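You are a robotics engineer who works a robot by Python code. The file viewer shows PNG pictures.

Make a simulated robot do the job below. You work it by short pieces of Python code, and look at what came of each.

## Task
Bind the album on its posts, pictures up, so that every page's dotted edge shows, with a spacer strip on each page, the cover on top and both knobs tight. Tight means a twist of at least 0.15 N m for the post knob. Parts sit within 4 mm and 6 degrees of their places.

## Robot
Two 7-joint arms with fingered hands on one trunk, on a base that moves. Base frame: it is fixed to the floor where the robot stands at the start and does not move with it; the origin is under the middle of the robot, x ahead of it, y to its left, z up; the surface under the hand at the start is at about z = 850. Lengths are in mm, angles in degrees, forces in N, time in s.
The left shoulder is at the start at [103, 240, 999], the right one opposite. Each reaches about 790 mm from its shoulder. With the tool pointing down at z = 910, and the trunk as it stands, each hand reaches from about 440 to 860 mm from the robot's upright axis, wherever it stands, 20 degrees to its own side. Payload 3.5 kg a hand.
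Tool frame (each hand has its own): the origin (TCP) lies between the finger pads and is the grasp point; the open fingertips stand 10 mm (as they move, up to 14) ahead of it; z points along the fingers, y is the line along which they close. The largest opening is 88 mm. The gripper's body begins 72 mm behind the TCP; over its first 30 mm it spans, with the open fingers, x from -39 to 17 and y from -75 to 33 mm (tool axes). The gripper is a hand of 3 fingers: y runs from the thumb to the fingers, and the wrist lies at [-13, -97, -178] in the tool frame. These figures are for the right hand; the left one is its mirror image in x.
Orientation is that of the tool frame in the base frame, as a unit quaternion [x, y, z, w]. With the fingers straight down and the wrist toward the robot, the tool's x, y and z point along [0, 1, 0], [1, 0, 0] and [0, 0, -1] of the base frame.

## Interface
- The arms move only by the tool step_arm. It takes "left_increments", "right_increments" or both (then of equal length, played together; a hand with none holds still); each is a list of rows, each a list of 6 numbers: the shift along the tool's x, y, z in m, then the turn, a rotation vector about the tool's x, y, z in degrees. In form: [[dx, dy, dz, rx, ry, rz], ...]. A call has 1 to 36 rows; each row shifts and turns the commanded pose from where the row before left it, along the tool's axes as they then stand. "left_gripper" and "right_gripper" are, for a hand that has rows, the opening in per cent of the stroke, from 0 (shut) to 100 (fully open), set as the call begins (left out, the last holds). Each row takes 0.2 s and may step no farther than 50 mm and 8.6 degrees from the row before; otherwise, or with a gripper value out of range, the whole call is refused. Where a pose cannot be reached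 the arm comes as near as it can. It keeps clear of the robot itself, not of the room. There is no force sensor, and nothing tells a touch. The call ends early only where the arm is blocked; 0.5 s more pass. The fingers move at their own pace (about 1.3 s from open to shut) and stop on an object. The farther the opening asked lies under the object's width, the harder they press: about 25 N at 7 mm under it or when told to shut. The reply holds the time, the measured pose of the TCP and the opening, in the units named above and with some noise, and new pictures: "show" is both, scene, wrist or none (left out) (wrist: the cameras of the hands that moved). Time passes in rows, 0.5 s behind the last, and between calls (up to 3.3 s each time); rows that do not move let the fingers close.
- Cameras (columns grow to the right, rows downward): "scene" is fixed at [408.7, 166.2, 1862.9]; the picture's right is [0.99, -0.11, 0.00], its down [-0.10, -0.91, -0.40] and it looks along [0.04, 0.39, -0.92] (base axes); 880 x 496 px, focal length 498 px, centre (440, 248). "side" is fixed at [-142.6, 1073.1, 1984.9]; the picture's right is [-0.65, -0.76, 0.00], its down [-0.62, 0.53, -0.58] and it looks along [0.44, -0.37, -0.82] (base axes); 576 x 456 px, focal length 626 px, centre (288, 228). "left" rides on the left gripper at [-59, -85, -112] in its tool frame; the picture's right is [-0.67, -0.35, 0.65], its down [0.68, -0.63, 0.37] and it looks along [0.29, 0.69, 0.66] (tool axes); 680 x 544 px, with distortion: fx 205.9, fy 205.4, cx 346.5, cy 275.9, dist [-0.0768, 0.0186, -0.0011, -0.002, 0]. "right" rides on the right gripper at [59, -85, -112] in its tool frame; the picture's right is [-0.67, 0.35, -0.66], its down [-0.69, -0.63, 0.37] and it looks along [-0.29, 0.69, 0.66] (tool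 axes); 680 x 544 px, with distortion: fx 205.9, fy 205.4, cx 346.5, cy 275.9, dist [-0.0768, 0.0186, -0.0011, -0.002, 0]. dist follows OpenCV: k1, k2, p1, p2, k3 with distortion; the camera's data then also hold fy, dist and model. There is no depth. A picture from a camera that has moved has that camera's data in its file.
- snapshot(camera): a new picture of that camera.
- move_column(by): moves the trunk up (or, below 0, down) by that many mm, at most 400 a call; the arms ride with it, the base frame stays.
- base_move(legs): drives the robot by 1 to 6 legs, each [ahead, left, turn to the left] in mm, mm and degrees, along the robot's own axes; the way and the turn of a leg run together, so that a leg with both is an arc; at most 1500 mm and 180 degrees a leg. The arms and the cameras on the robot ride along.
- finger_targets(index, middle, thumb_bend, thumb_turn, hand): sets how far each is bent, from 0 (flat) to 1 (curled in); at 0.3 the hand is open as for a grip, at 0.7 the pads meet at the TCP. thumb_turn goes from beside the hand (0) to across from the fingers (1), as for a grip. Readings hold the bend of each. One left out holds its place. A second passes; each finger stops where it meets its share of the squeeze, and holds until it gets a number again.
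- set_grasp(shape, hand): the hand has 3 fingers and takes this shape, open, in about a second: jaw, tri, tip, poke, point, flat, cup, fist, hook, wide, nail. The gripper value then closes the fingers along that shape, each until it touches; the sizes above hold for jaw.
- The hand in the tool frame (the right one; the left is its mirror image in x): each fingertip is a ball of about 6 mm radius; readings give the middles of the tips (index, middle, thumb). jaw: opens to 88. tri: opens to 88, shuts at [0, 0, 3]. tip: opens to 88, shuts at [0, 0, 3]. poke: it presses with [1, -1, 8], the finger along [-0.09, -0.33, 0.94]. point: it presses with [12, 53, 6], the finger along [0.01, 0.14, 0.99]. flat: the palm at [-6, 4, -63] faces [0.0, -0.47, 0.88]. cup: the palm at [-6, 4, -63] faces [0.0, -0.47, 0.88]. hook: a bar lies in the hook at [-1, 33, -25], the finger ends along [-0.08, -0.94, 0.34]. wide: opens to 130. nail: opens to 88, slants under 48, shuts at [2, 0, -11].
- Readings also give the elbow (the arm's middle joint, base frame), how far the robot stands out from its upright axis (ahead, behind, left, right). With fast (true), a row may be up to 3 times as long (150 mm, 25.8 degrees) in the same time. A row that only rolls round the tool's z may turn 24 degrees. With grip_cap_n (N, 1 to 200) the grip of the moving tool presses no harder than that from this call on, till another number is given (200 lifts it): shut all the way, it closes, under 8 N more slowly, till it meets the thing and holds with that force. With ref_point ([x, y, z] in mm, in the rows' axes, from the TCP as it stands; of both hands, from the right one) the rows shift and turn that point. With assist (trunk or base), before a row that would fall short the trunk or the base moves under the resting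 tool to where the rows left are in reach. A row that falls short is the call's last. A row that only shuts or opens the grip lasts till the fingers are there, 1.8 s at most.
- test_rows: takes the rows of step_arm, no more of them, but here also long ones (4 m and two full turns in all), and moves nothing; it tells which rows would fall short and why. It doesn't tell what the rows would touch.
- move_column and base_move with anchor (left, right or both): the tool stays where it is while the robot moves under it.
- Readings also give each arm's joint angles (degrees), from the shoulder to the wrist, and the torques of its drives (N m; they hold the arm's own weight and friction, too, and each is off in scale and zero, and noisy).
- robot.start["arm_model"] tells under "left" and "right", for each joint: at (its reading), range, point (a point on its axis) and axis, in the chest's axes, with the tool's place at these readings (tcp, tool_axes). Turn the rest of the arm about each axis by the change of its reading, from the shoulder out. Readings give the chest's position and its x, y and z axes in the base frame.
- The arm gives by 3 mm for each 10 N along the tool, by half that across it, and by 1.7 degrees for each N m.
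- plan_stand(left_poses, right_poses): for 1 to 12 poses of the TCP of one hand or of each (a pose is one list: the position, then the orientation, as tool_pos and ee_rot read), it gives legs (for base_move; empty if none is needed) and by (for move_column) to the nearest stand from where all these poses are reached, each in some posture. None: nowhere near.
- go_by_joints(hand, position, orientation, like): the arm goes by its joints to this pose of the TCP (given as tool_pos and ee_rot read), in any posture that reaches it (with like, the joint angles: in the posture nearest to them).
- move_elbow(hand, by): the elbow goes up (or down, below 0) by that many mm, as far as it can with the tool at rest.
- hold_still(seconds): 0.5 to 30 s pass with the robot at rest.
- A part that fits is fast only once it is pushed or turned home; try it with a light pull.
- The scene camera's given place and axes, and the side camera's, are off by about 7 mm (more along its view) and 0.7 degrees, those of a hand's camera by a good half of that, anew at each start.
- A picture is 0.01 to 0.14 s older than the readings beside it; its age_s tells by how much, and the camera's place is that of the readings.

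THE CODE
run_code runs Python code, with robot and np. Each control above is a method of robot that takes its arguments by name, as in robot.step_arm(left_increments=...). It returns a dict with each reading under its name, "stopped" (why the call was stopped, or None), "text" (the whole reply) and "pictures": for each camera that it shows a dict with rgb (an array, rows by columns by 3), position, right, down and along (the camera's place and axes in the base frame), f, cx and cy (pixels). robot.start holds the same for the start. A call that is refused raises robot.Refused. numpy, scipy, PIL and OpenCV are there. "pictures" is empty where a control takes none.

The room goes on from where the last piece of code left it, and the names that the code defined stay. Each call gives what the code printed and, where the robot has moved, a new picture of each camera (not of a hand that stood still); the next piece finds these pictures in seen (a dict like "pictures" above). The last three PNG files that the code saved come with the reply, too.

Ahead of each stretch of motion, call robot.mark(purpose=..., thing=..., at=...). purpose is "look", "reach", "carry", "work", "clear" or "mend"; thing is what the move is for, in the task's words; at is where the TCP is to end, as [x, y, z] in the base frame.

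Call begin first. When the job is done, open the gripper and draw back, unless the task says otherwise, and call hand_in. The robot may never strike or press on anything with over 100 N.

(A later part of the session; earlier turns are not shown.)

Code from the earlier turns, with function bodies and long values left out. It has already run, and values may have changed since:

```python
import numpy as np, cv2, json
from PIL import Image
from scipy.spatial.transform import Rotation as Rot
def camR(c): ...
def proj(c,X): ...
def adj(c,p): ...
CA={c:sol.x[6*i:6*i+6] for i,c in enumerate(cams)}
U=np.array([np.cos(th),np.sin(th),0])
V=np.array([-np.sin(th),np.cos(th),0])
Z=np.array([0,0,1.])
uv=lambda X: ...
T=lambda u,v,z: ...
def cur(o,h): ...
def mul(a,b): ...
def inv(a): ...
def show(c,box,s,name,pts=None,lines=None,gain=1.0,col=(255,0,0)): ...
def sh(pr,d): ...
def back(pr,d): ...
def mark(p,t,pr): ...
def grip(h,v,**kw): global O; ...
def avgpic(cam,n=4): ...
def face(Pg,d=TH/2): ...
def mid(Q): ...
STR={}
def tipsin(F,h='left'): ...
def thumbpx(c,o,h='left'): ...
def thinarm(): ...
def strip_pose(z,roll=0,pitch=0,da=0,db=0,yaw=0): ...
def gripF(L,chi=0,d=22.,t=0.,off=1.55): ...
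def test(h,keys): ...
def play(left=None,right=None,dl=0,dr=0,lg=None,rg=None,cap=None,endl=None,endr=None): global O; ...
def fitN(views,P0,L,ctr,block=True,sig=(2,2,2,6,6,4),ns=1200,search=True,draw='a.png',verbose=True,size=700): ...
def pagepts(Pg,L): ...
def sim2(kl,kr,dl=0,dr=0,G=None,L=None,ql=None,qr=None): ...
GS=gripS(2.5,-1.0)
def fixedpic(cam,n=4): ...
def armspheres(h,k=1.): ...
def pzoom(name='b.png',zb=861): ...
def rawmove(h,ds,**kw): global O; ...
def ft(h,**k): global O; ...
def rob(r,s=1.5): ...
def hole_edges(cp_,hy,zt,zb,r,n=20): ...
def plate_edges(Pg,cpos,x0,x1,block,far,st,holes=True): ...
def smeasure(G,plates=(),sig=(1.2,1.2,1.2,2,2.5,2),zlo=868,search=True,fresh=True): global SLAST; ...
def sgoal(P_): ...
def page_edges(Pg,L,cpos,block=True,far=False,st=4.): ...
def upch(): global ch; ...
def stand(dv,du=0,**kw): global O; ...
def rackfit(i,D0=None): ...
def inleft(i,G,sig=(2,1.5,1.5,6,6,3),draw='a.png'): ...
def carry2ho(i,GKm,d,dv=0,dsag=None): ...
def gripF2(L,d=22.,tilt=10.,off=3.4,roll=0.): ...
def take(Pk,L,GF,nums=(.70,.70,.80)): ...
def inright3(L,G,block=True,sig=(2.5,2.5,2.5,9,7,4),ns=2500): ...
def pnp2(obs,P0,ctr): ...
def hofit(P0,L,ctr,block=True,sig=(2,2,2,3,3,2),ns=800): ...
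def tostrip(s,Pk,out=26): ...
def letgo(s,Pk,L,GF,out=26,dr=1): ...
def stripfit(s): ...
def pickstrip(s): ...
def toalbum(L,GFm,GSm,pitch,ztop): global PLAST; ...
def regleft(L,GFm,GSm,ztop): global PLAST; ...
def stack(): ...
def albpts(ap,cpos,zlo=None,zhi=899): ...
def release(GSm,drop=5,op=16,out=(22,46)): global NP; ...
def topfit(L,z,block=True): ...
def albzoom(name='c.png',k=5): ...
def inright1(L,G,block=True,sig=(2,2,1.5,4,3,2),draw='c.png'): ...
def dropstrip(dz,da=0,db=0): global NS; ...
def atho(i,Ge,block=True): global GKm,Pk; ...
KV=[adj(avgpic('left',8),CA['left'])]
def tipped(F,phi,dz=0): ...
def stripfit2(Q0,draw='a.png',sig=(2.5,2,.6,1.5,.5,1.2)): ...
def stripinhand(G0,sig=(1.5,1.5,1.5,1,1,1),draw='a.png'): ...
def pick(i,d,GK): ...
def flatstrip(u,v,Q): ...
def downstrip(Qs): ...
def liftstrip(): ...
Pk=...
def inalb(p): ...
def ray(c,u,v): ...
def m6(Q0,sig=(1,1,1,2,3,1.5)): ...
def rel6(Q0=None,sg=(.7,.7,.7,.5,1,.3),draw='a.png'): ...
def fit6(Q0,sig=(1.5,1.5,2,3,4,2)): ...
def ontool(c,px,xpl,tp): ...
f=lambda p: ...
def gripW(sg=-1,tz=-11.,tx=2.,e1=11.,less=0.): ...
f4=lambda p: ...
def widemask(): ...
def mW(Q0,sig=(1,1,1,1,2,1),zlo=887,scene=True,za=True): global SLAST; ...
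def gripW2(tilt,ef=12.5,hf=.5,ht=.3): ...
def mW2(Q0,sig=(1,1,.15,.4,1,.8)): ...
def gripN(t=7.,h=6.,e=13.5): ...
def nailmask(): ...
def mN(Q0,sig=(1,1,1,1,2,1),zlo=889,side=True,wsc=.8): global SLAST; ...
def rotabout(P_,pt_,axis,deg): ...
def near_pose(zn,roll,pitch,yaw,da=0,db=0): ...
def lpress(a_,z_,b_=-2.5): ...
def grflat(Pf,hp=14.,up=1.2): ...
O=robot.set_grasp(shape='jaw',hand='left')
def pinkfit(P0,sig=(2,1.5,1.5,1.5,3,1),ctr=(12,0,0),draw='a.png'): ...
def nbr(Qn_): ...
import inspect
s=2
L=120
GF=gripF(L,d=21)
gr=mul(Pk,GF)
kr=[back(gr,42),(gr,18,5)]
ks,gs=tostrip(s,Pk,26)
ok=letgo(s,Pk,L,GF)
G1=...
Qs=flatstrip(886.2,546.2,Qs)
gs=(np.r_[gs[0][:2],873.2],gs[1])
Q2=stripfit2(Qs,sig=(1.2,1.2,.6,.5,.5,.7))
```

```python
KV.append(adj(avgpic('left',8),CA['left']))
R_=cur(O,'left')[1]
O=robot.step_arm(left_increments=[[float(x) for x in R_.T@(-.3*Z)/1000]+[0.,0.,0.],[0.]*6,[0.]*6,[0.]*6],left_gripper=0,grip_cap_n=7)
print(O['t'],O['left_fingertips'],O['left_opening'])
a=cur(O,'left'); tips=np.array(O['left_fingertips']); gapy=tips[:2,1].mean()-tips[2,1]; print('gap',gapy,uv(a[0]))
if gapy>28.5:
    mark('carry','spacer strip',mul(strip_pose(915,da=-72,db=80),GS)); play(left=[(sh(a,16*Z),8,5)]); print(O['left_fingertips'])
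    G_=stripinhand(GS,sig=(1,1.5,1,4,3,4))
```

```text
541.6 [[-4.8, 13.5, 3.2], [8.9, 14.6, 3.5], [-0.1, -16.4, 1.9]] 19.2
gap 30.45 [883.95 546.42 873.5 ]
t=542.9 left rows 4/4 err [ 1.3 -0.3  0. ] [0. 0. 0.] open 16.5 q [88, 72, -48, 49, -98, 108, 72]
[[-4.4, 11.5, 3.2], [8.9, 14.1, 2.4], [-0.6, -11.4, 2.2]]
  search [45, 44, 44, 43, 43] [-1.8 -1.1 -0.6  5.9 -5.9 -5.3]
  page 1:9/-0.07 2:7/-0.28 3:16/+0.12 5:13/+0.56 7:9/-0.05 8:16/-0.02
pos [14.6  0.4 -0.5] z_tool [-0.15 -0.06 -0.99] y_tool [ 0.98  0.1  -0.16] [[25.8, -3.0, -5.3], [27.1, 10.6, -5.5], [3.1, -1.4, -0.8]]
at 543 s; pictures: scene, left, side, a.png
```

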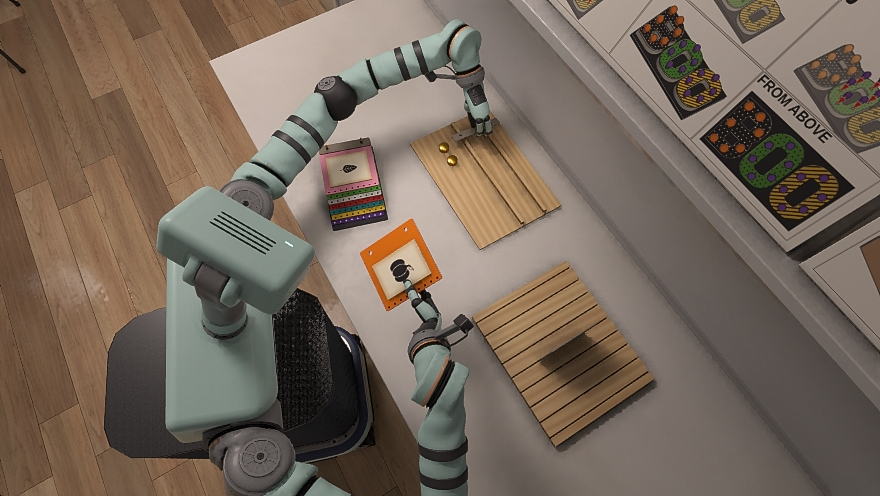

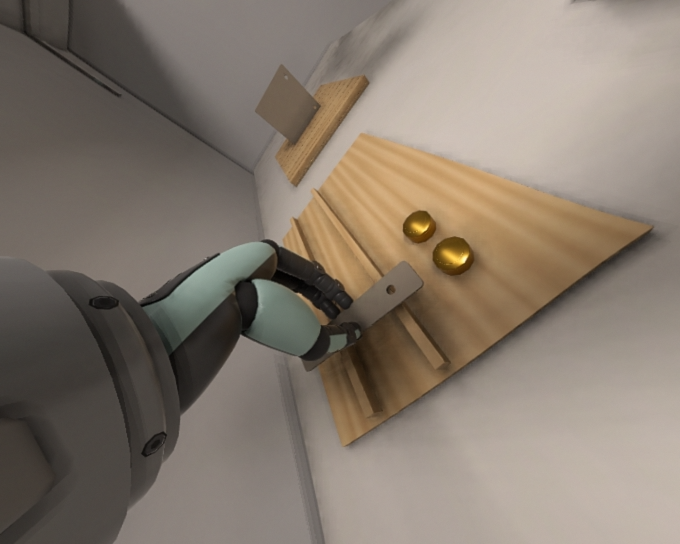

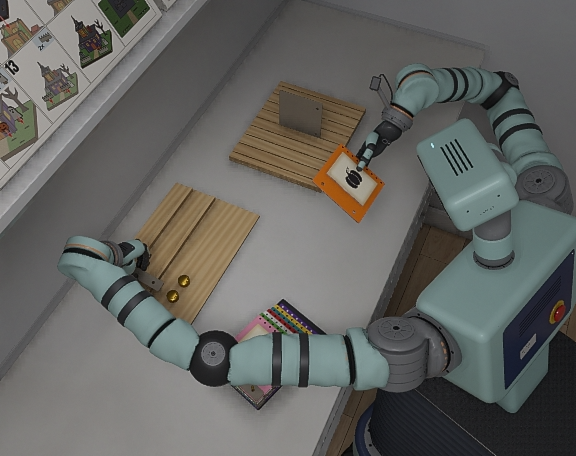

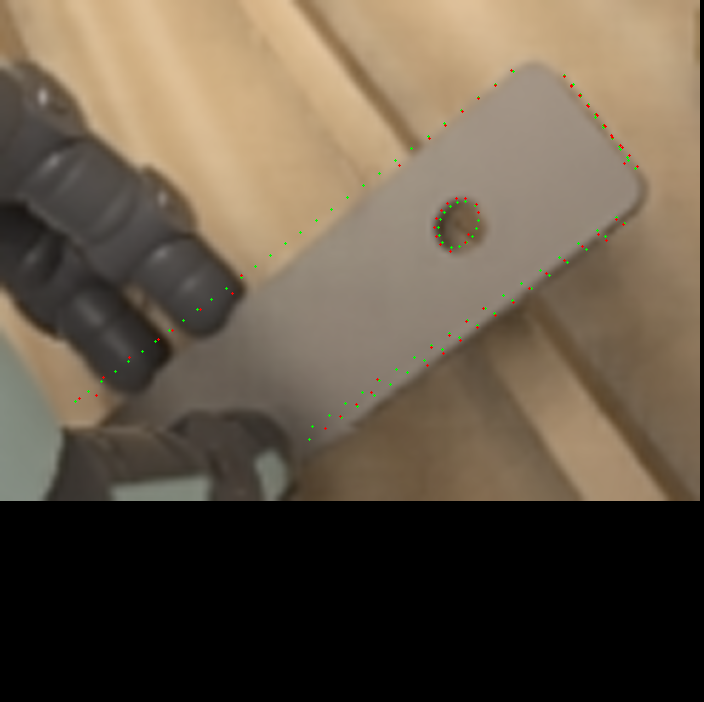

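```python
print(O['left_fingertips'],O['right_fingertips'],O['right_opening'])
cL=adj(avgpic('left',6),CA['left']); cR=adj(avgpic('right',4),CA['right']); cS=fixedpic('scene'); cD=fixedpic('side')
def crop(c,X,h,s):
    p=proj(c,np.array([X]))[0]; return show(c,(p[0]-h,p[1]-h,p[0]+h,p[1]+h),s,None)
X=T(880,546,878)
ims=[crop(cL,X-25*U,75,4.3),crop(cS,X,40,8),crop(cD,X-20*U,40,8)]
H_=max(i_.shape[0] for i_ in ims); Image.fromarray(np.hstack([np.pad(i_,((0,H_-i_.shape[0]),(0,0),(0,0))) for i_ in ims])).save('b.png')
G2=inright1(L,G1,sig=(2,2,1.5,8,8,6))
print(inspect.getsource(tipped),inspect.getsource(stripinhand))
```

```text
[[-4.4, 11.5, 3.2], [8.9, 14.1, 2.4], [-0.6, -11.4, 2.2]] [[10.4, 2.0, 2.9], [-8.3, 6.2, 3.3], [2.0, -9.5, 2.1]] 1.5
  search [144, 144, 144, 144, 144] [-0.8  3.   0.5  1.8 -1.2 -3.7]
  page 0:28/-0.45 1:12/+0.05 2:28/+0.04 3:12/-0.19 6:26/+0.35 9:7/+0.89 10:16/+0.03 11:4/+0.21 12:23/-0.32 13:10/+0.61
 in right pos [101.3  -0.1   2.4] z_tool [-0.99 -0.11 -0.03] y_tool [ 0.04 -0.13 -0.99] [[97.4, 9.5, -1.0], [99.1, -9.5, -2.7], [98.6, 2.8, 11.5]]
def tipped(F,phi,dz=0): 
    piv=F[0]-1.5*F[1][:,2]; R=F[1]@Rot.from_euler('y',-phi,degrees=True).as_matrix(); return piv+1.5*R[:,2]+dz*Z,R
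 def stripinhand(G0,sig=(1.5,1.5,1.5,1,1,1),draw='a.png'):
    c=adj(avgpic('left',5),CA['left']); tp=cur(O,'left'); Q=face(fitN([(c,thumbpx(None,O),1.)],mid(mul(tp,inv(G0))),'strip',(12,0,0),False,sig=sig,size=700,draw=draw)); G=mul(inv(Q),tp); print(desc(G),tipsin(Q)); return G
at 543 s; pictures: b.png, c.png
```

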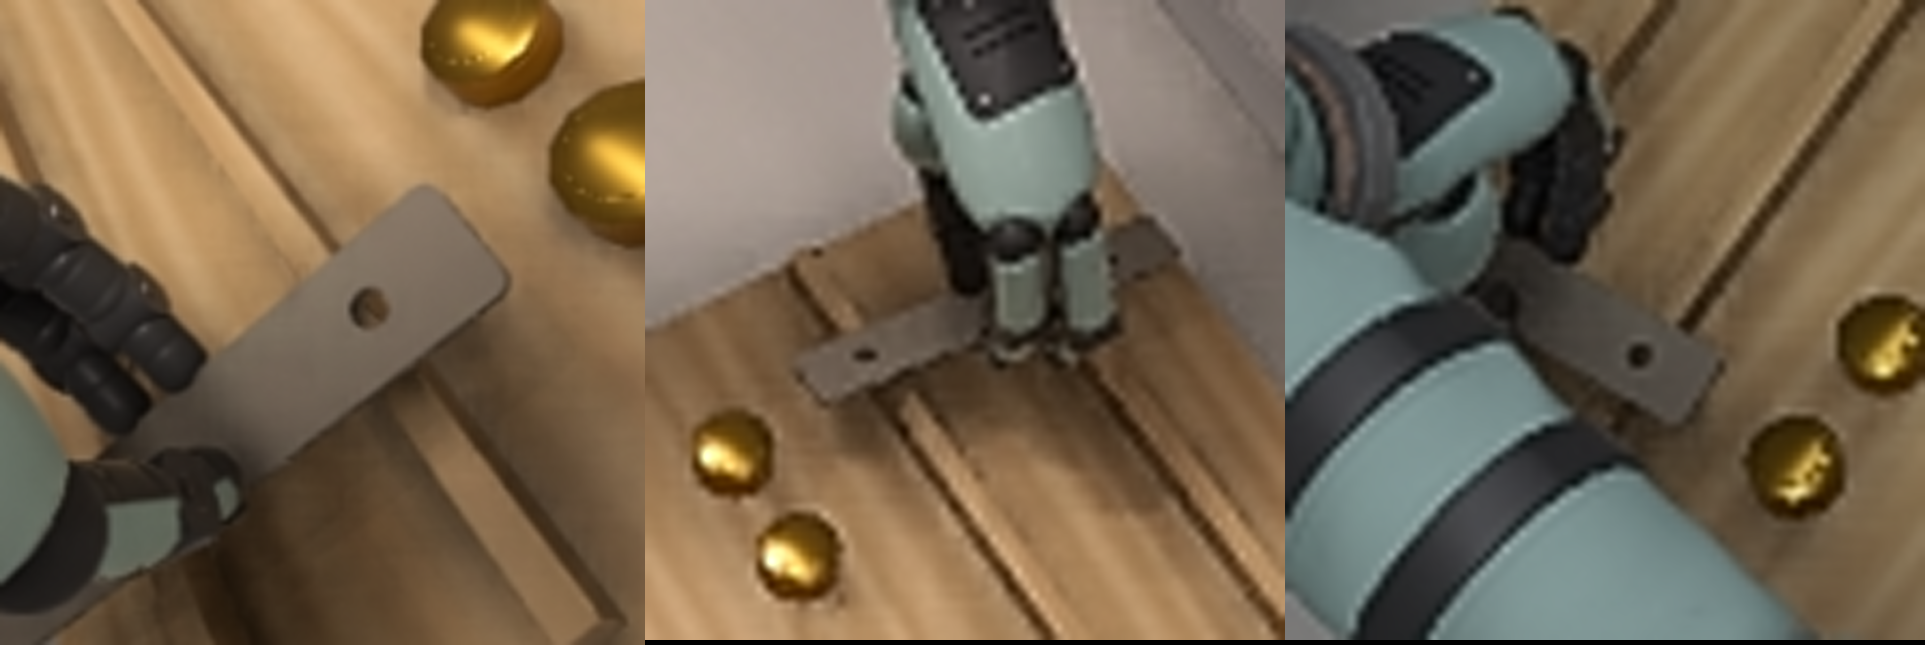

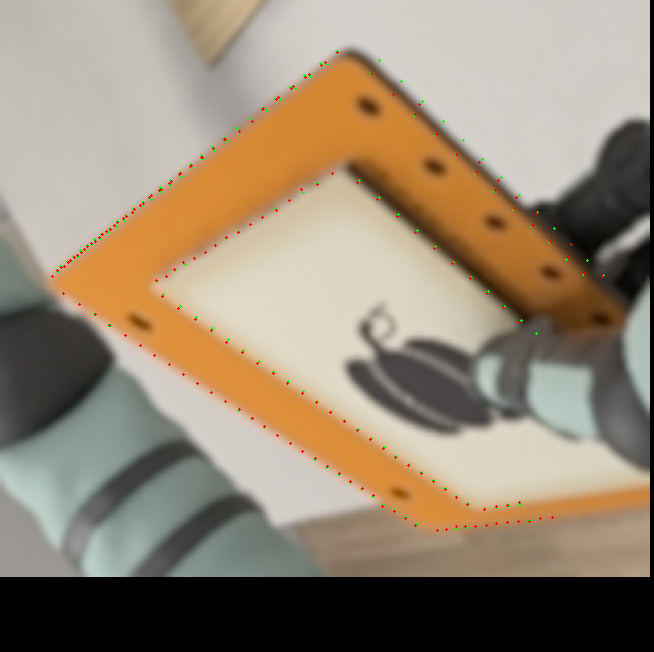

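```python
tp=cur(O,'left'); Q0=mul(tp,inv(GS))
views=[(cL,thumbpx(None,O),1.)]+[(c,thinarm(),1.) for c in(cS,cD)]
for phi in (-40,-20,20,40):
    c_=Q0[0]+12*Q0[1][:,0]-3*Z; R_=Q0[1]@Rot.from_euler('y',-phi,degrees=True).as_matrix(); Qh=(c_-12*R_[:,0],R_)
    Q=face(fitN(views,mid(Qh),'strip',(12,0,0),False,sig=(3,3,3,8,8,5),ns=2500,draw=f'h{phi}.png'))
    print(phi,uv(Q[0]+12*Q[1][:,0]).round(1),'pitch',np.degrees(np.arcsin(Q[1][2,0])).round(1),'roll',np.degrees(np.arcsin(Q[1][2,1])).round(1),tipsin(Q))
```

```text
search [87, 86, 71, 71, 69] [  0.6  -1.8  -2.7   3.9 -43.6  -3.1]
  page 1:9/-0.35 2:10/+0.07 3:28/-0.01 5:14/-0.26 7:9/+0.17 8:23/-0.05
  page 0:9/+0.40 2:18/+0.69 4:3/+0.00 5:14/+0.17 7:9/-0.21 9:26/+0.59
  page 3:18/-0.17 5:9/+0.34 7:7/-0.22
-40 [885.7 547.5 883.1] pitch 7.7 roll 1.3 [[25.5, -3.5, 1.3], [27.2, 9.9, 2.2], [2.8, -1.6, 5.4]]
  search [114, 113, 110, 98, 93] [ -0.1  -1.4  -3.4   2.1 -27.4  -4. ]
  page 1:9/-0.34 2:22/+0.03 3:28/-0.05 5:14/+0.05 7:9/+0.13 8:25/+0.02
  page 0:9/+0.30 2:19/+0.21 4:3/-0.53 5:14/+0.16 7:9/-0.23 9:26/+0.29
  page 3:18/-0.02 5:11/+0.38 7:8/+0.23
-20 [885.8 547.9 882.5] pitch 15.9 roll 1.4 [[26.1, -3.6, -0.1], [27.9, 9.9, 0.5], [4.2, -1.7, 7.2]]
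  search [151, 150, 150, 150, 150] [-2.7 -0.3 -3.1  1.6 -5.7 -4.2]
  page 1:9/+1.06 2:25/+0.04 3:24/+0.25 5:15/+0.04 7:9/-0.03 8:25/+0.82
  page 0:9/+0.35 2:20/+0.02 4:4/-0.20 5:10/-0.32 7:9/-0.30 9:27/+0.19
  page 5:12/+0.22 7:8/-0.38 9:18/-0.23
20 [885.9 547.9 882.4] pitch 19.1 roll 1.4 [[26.2, -3.7, -0.9], [28.0, 9.7, -0.4], [4.7, -1.8, 7.7]]
  search [121, 121, 121, 121, 121] [-4.2 -0.4 -1.8 -1.2 11.7 -4. ]
  page 1:9/-0.15 2:26/+0.01 3:23/+0.67 5:15/-0.06 7:9/+0.32 8:25/+0.31
  page 0:9/+0.19 2:24/-0.32 4:3/+0.24 5:6/-0.18 7:9/-0.35 9:27/-0.18
  page 5:12/+0.17 7:8/-0.43 9:18/-0.07
40 [885.7 548.  882.5] pitch 25.5 roll 1.0 [[25.9, -3.5, -2.6], [27.8, 9.9, -2.2], [5.5, -1.5, 8.3]]
at 543 s; pictures: h-20.png, h20.png, h40.png
```

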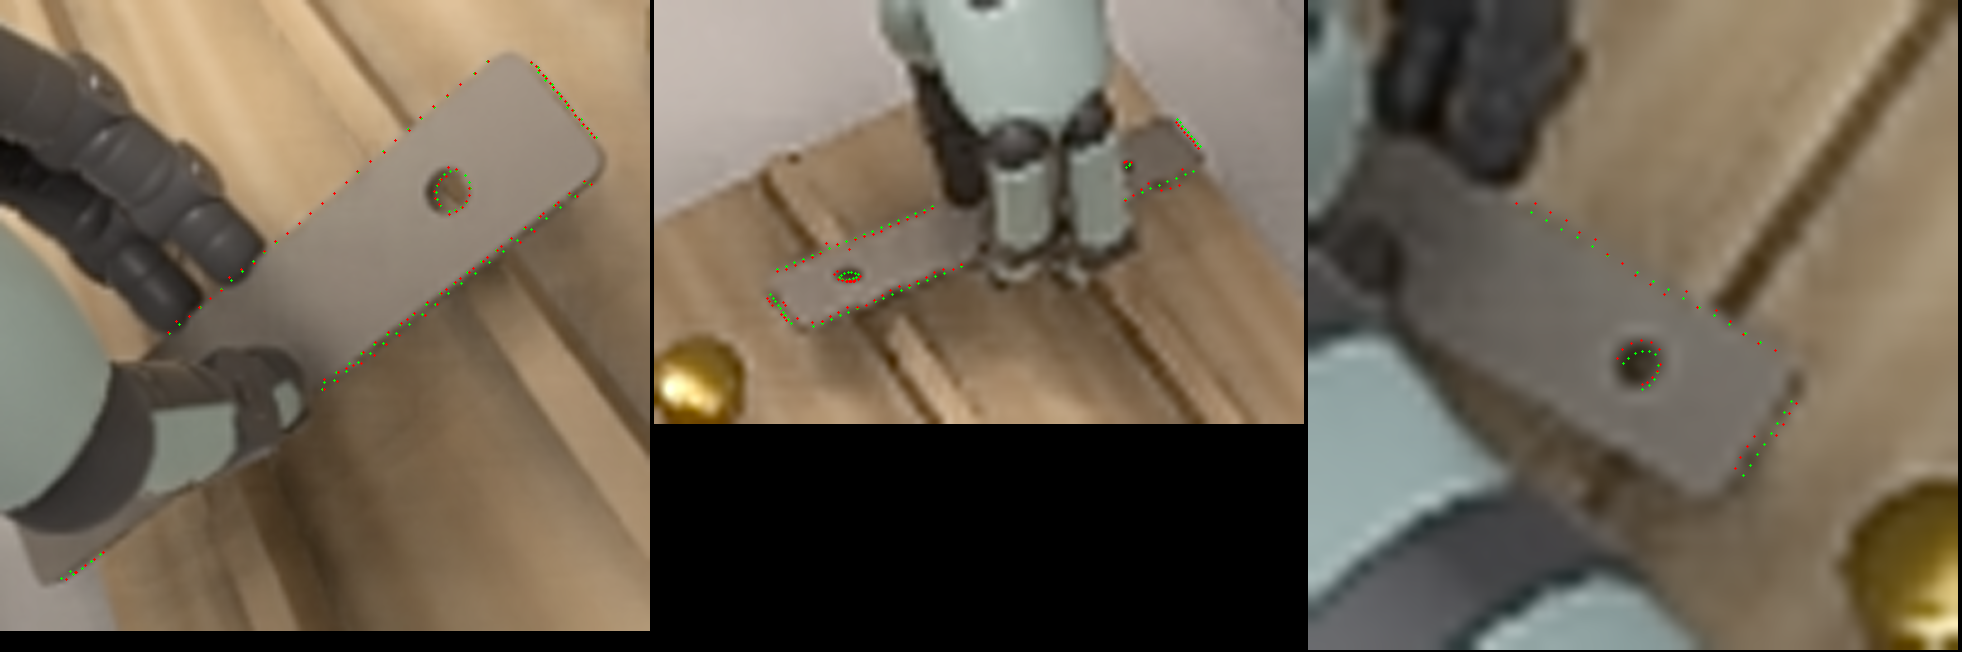

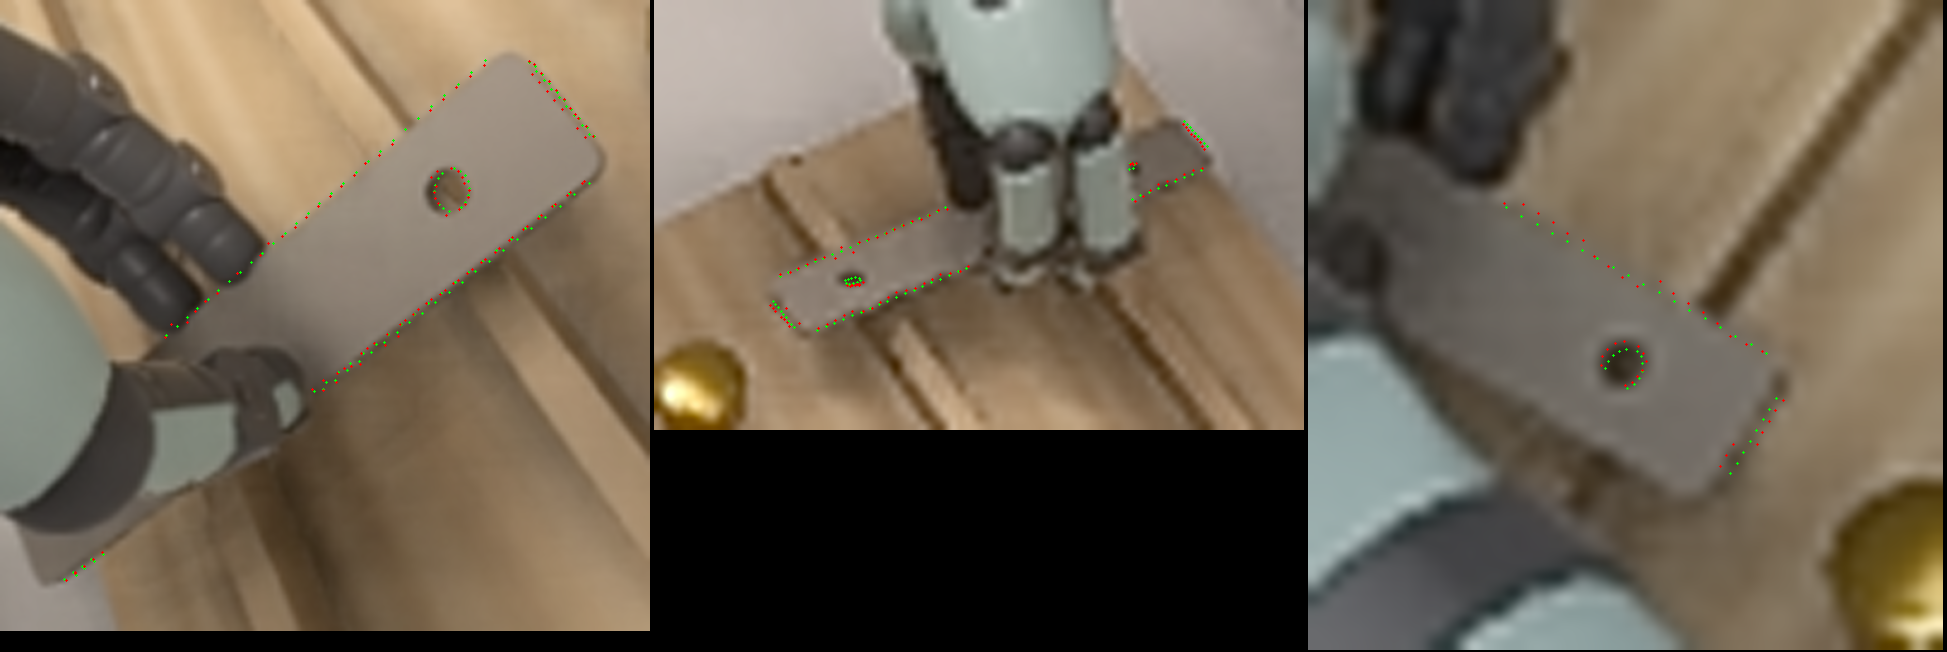

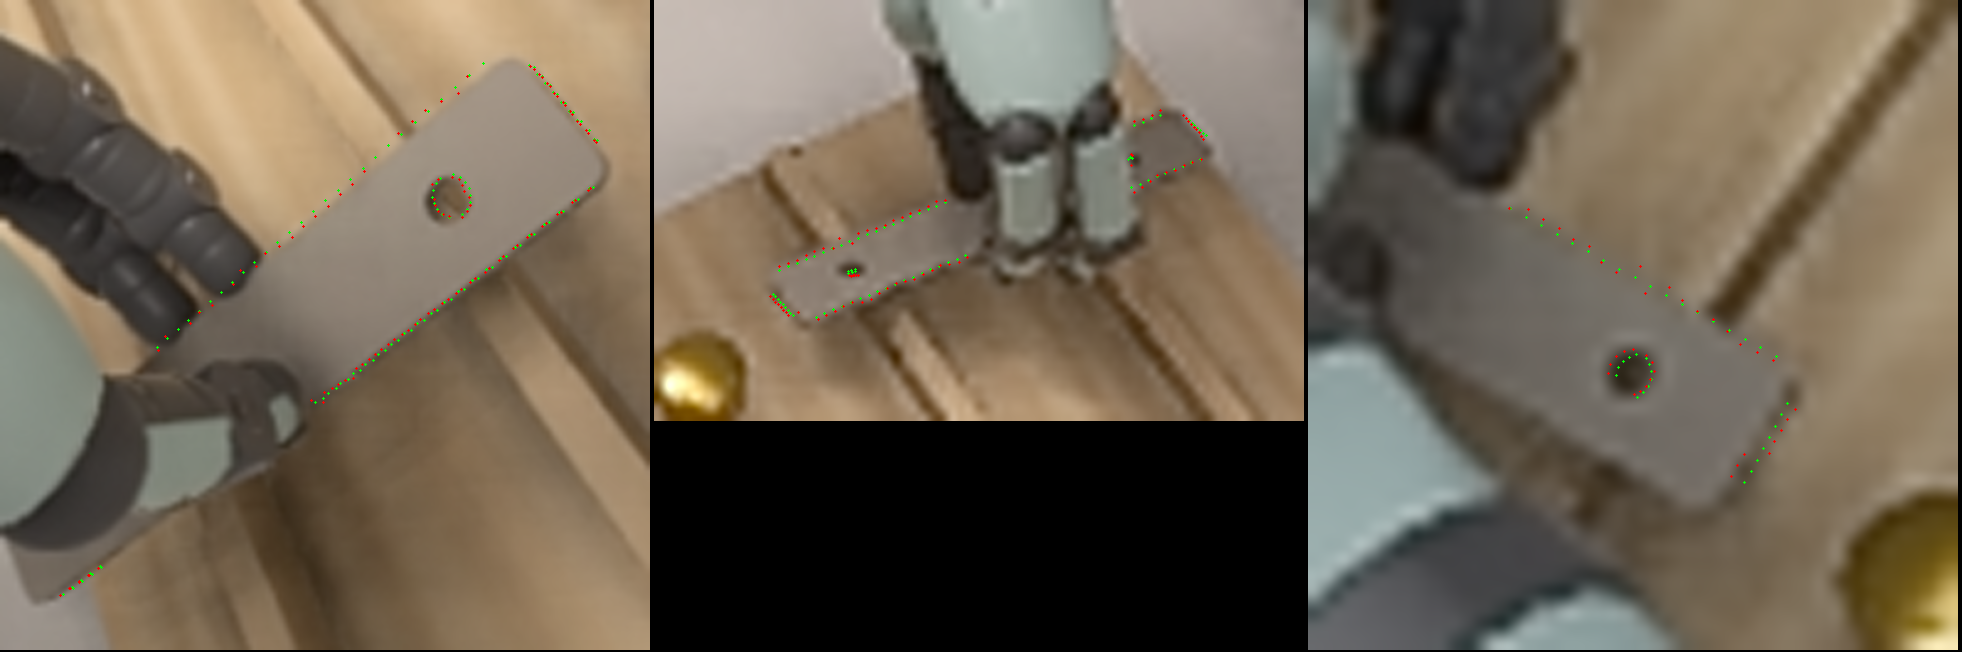

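```python
a=cur(O,'left'); mark('mend','spacer strip',sh(a,-8*Z))
rawmove('left',[-3*Z,-3*Z,-2*Z])
grip('left',35)
Qs=stripfit2(flatstrip(885.8,548,Qs),sig=(2,2.5,.8,.5,.5,4)); print(tipsin(Qs),np.degrees(np.arctan2(Qs[1][:,1]@V,Qs[1][:,1]@U)))
```

```text
t=544.0 None moved [-0.9 -0.7 -8.7]
t=545.3 None [886.03 545.45 881.8 ] open 30.3 [[-4.2, 21.2, 1.7], [9.5, 20.4, 2.6], [0.0, -22.1, 2.5]] [0.56, 0.57, 0.57, 1.0]
  search [152, 151, 150, 145, 145] [-0.2  0.8  0.1  0.2 -0.  -2.7]
  page 1:9/-0.50 2:21/-0.08 3:32/-0.04 5:13/+0.08 7:9/+0.04 8:11/-0.02
  page 0:3/+0.17 2:26/+0.38 5:14/+0.15 7:9/-0.41 9:29/+0.35
  page 3:26/+0.16 5:9/+0.20 7:8/+0.53
 strip [886.8 547.8 871.1] (array([ 0.21,  1.61, -0.54]), array([ 0.  , -0.59, -2.96]))
[[35.9, -3.4, 8.7], [34.3, 10.2, 8.4], [-7.6, -1.7, 8.4]] -4.928221260266651
at 545 s; pictures: scene, left, side, a.png
```

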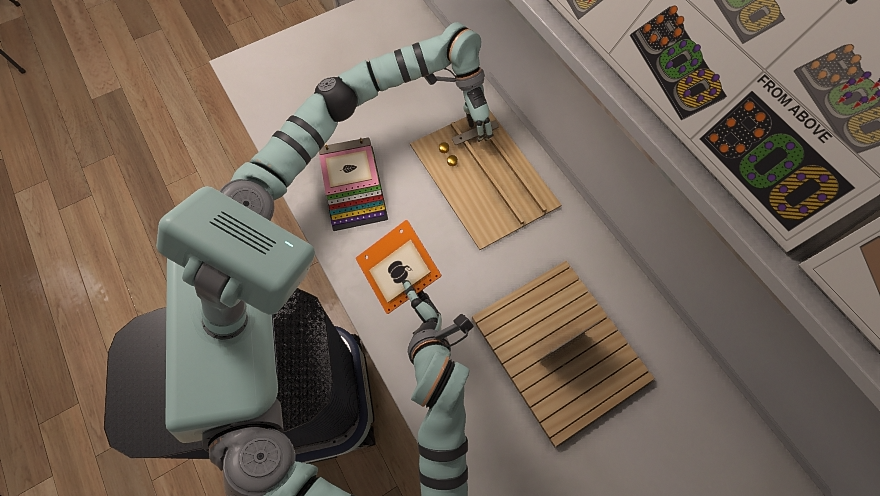

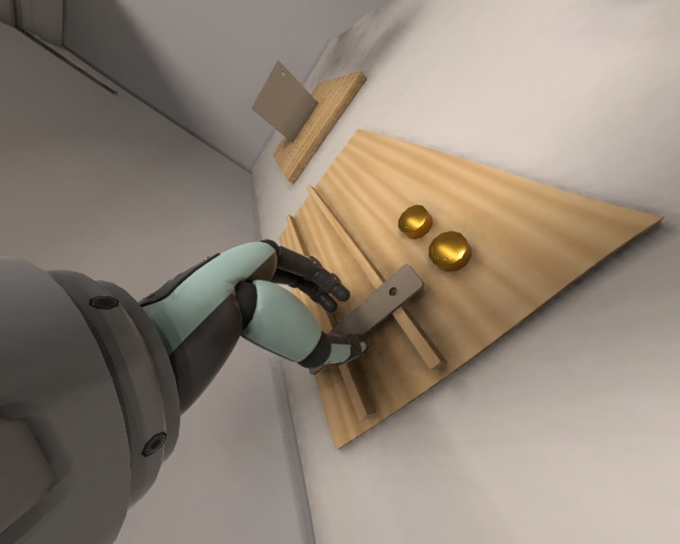

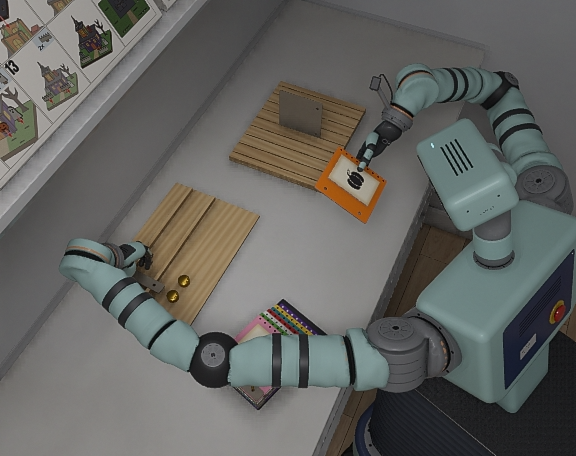

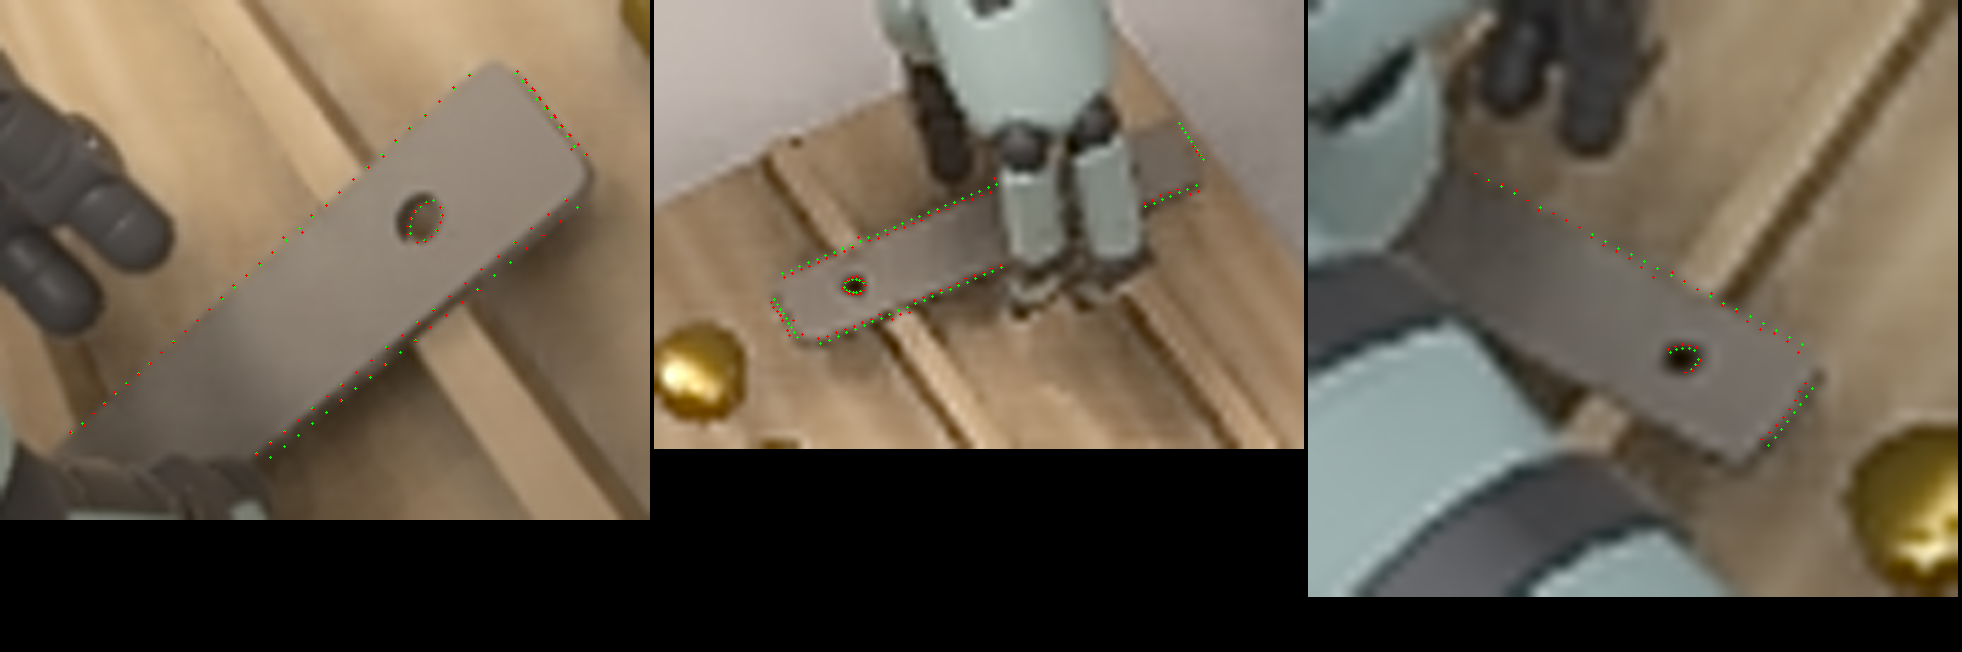

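```python
print(O['right_fingertips'],O['right_opening'])
Qs=flatstrip(886.6,547.6,Qs)
gs=mul(Qs,GS); gs=(np.r_[gs[0][:2],872.4],gs[1])
e2=Qs[1][:,1]
for sg in(1,-1):
    g2=rotabout(gs,gs[0]+3*gs[1][:,2],e2,2*sg); tz=[(g2[0]+g2[1]@np.array(t))[2] for t in([2,15,3],[0,-15,3])]
    if tz[1]<tz[0]: gT=g2; print(sg,tz)
mark('mend','spacer strip',gT); play(left=[(gT,6,3)]); print(uv(cur(O,'left')[0]),tipsin(Qs))
print('height',nbr(Qs),nbr(Qs)); print(O['right_fingertips'],O['right_opening'])
Q2=stripfit2(Qs,sig=(1.2,1.2,.6,.5,.5,.7)); print(tipsin(Q2))
```

```text
[[6.0, 3.2, 3.1], [-9.3, 6.8, 3.5], [0.6, -7.7, 1.5]] 0.9
-1 [np.float64(870.013533417018), np.float64(868.8793628847168)]
t=546.4 left rows 3/3 err [-1.   0.8  0.1] [0.1 0.1 0.1] open 30.3 q [86, 71, -48, 46, -96, 109, 66]
[883.48 548.74 872.5 ] [[32.4, -7.3, -0.2], [31.6, 6.4, -0.5], [-10.9, -3.1, -2.2]]
height 7.07 7.16
[[6.0, 3.2, 3.1], [-9.3, 6.8, 3.5], [0.6, -7.7, 1.5]] 0.9
  search [177, 176, 176, 176, 176] [-0.   0.   0.2 -0.   0.1 -0.1]
  page 1:9/-0.36 2:22/-0.11 3:31/-0.00 5:14/-0.07 7:9/+0.14 8:21/+0.07
  page 0:5/-0.02 2:22/+0.32 4:13/+0.36 5:14/+0.20 7:9/-0.46 9:29/+0.35
  page 3:26/+0.28 5:14/+0.08 7:9/+0.37 8:5/+0.37
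 strip [886.8 547.3 871.4] (array([ 0.29,  0.32, -0.19]), array([-0.19, -0.38, -0.3 ]))
[[32.1, -7.5, -0.2], [31.3, 6.2, -0.5], [-11.2, -3.4, -2.0]]
at 546 s; pictures: scene, left, side, a.png
```

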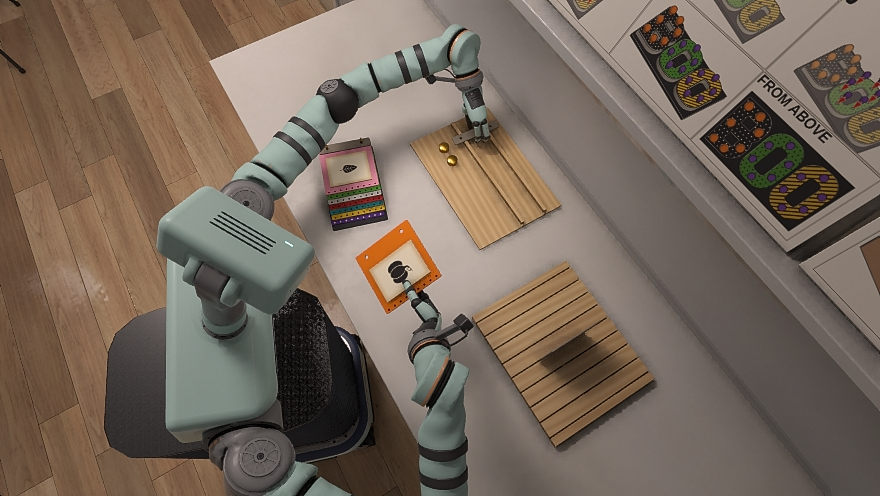

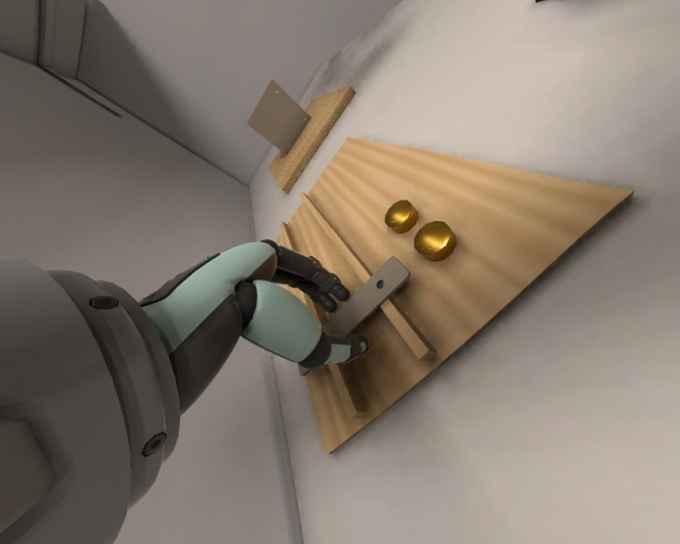

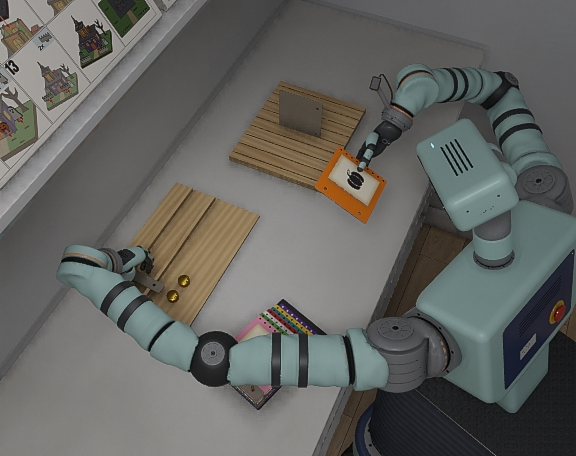

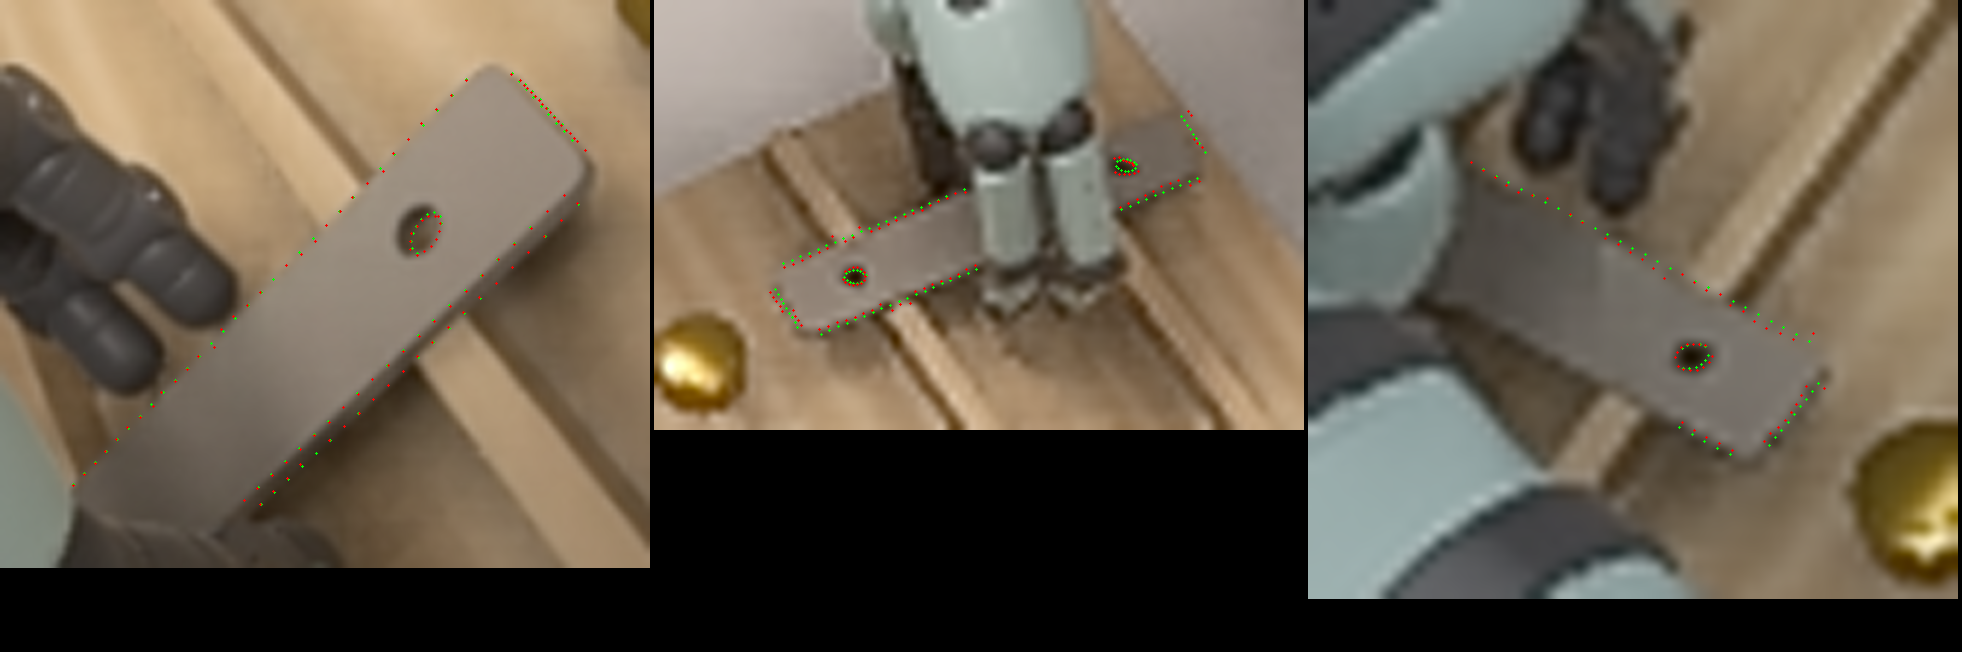

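```python
ps_=[robot.snapshot(camera='left') for _ in range(8)]
print([p['pictures']['left']['position'] for p in ps_][:4], [k for k in ps_[0].keys()])
def hgt(Q,n=3):
    out=[]
    for _ in range(n):
        c=adj(avgpic('left',5),CA['left']); F=face(fitN([(c,thumbpx(None,O),1.)],mid(Q),'strip',(12,0,0),False,sig=(1.2,1.2,1.2,.3,.3,.7),search=False,draw='a.png',verbose=False))
        tpc=mul((c['position'],camR(c)),CT); out.append(((tpc[0]-F[0]-12*F[1][:,0])@F[1]).round(2))
    return out
c=adj(avgpic('left',1),CA['left']); 
pos=np.mean([adj(p['pictures']['left'],CA['left'])['position'] for p in ps_],0)
CT=mul(inv((c['position'],camR(c))),cur(O,'left')); print(CT[0], (pos-c['position']).round(2))
print(hgt(Q2))
# the same for the failed attempt
c=KV[-1]; Qo=flatstrip(886.3,546.7,STR[2]); F=face(fitN([(c,thumbpx(None,O),1.)],mid(Qo),'strip',(12,0,0),False,sig=(1.2,1.2,1.2,.3,.3,.9),search=False,draw='b.png',verbose=False))
tpc=mul((c['position'],camR(c)),CT); print('before',((tpc[0]-F[0]-12*F[1][:,0])@F[1]).round(2))
```

```text
[array([478.7, 930.8, 979.9]), array([478.7, 930.8, 979.9]), array([478.7, 930.8, 979.9]), array([478.7, 930.8, 979.9])] ['stopped', 'text', 'taken', 'pictures']
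[ -0.8   31.17 150.72] [-0.  0.  0.]
[array([-0.84, -3.45,  0.77]), array([-0.8 , -3.44,  0.73]), array([-0.77, -3.44,  0.66])]
before [ 0.9  -0.7   1.89]
at 546 s; pictures: a.png, b.png
```

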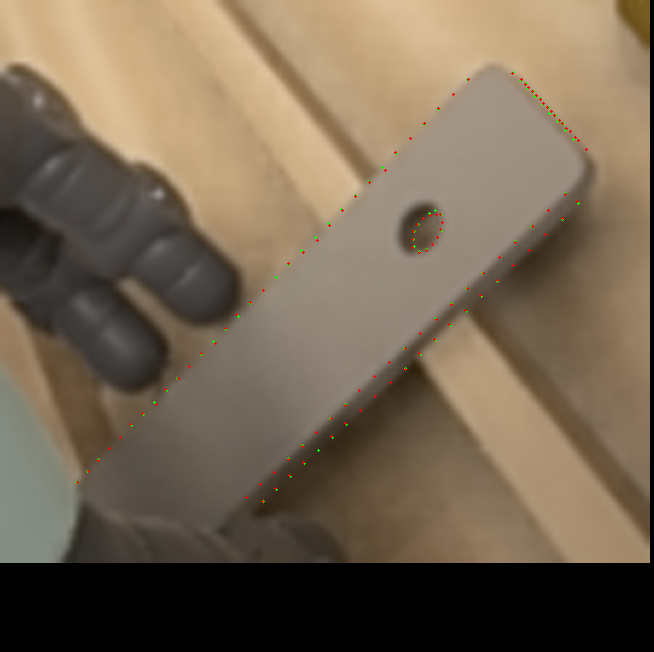

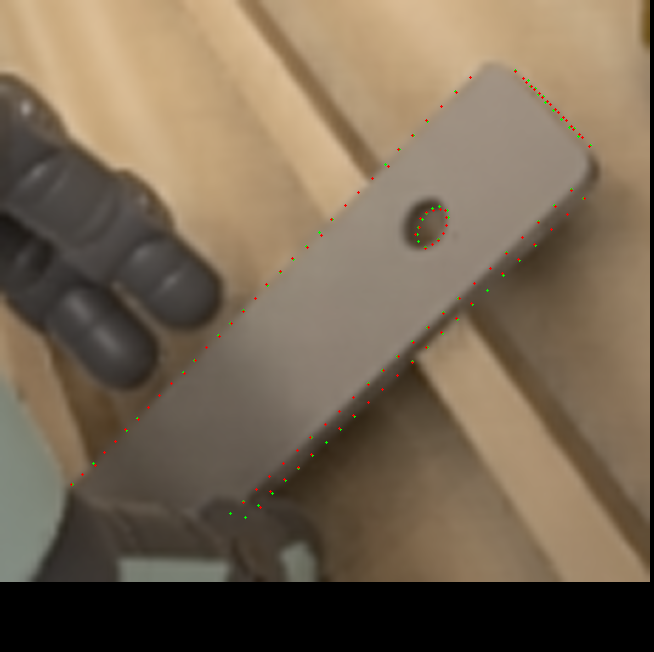

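```python
grip('left',0,grip_cap_n=7); a=cur(O,'left'); tips=np.array(O['left_fingertips']); gapy=tips[:2,1].mean()-tips[2,1]; print('gap',gapy, O['right_fingertips'])
G0=mul(inv(Q2),a); G0=(np.array([12.,G0[0][1],G0[0][2]]),G0[1])
if gapy>28.5:
    mark('carry','spacer strip',mul(strip_pose(915,da=-72,db=80),GS)); play(left=[(sh(a,16*Z),8,5)]); print(O['left_fingertips'], O['right_fingertips'])
    G_=stripinhand(G0,sig=(1,1.5,1,4,3,4))
```

```text
t=547.5 None [883.48 548.74 872.5 ] open 19.0 [[-4.6, 13.8, 2.8], [8.9, 14.3, 3.3], [0.3, -16.0, 2.5]] [0.62, 0.62, 0.61, 1.0]
gap 30.05 [[6.0, 3.2, 3.1], [-9.3, 6.8, 3.5], [0.6, -7.7, 1.5]]
t=548.6 left rows 4/4 err [-1.7  0.1 -1. ] [-0.1 -0.1 -0. ] open 18.6 q [89, 71, -49, 46, -97, 111, 66]
[[-5.0, 14.2, 4.7], [8.9, 14.3, 3.3], [0.3, -16.0, 2.5]] [[6.0, 3.2, 3.1], [-9.3, 6.8, 3.5], [0.6, -7.7, 1.5]]
  search [64, 64, 64, 63, 63] [-0.5  0.9  0.4  1.6 -2.5  2.1]
  page 1:9/-0.40 2:22/-0.01 3:28/+0.03 5:14/+0.05 7:9/+0.17 8:20/+0.00
pos [12.4 -3.9  0.6] z_tool [ 0.04  0.04 -1.  ] y_tool [1.   0.02 0.05] [[27.0, -8.4, -3.6], [26.7, 5.4, -1.8], [-3.4, -3.9, -2.6]]
at 549 s; pictures: scene, left, side, a.png
```

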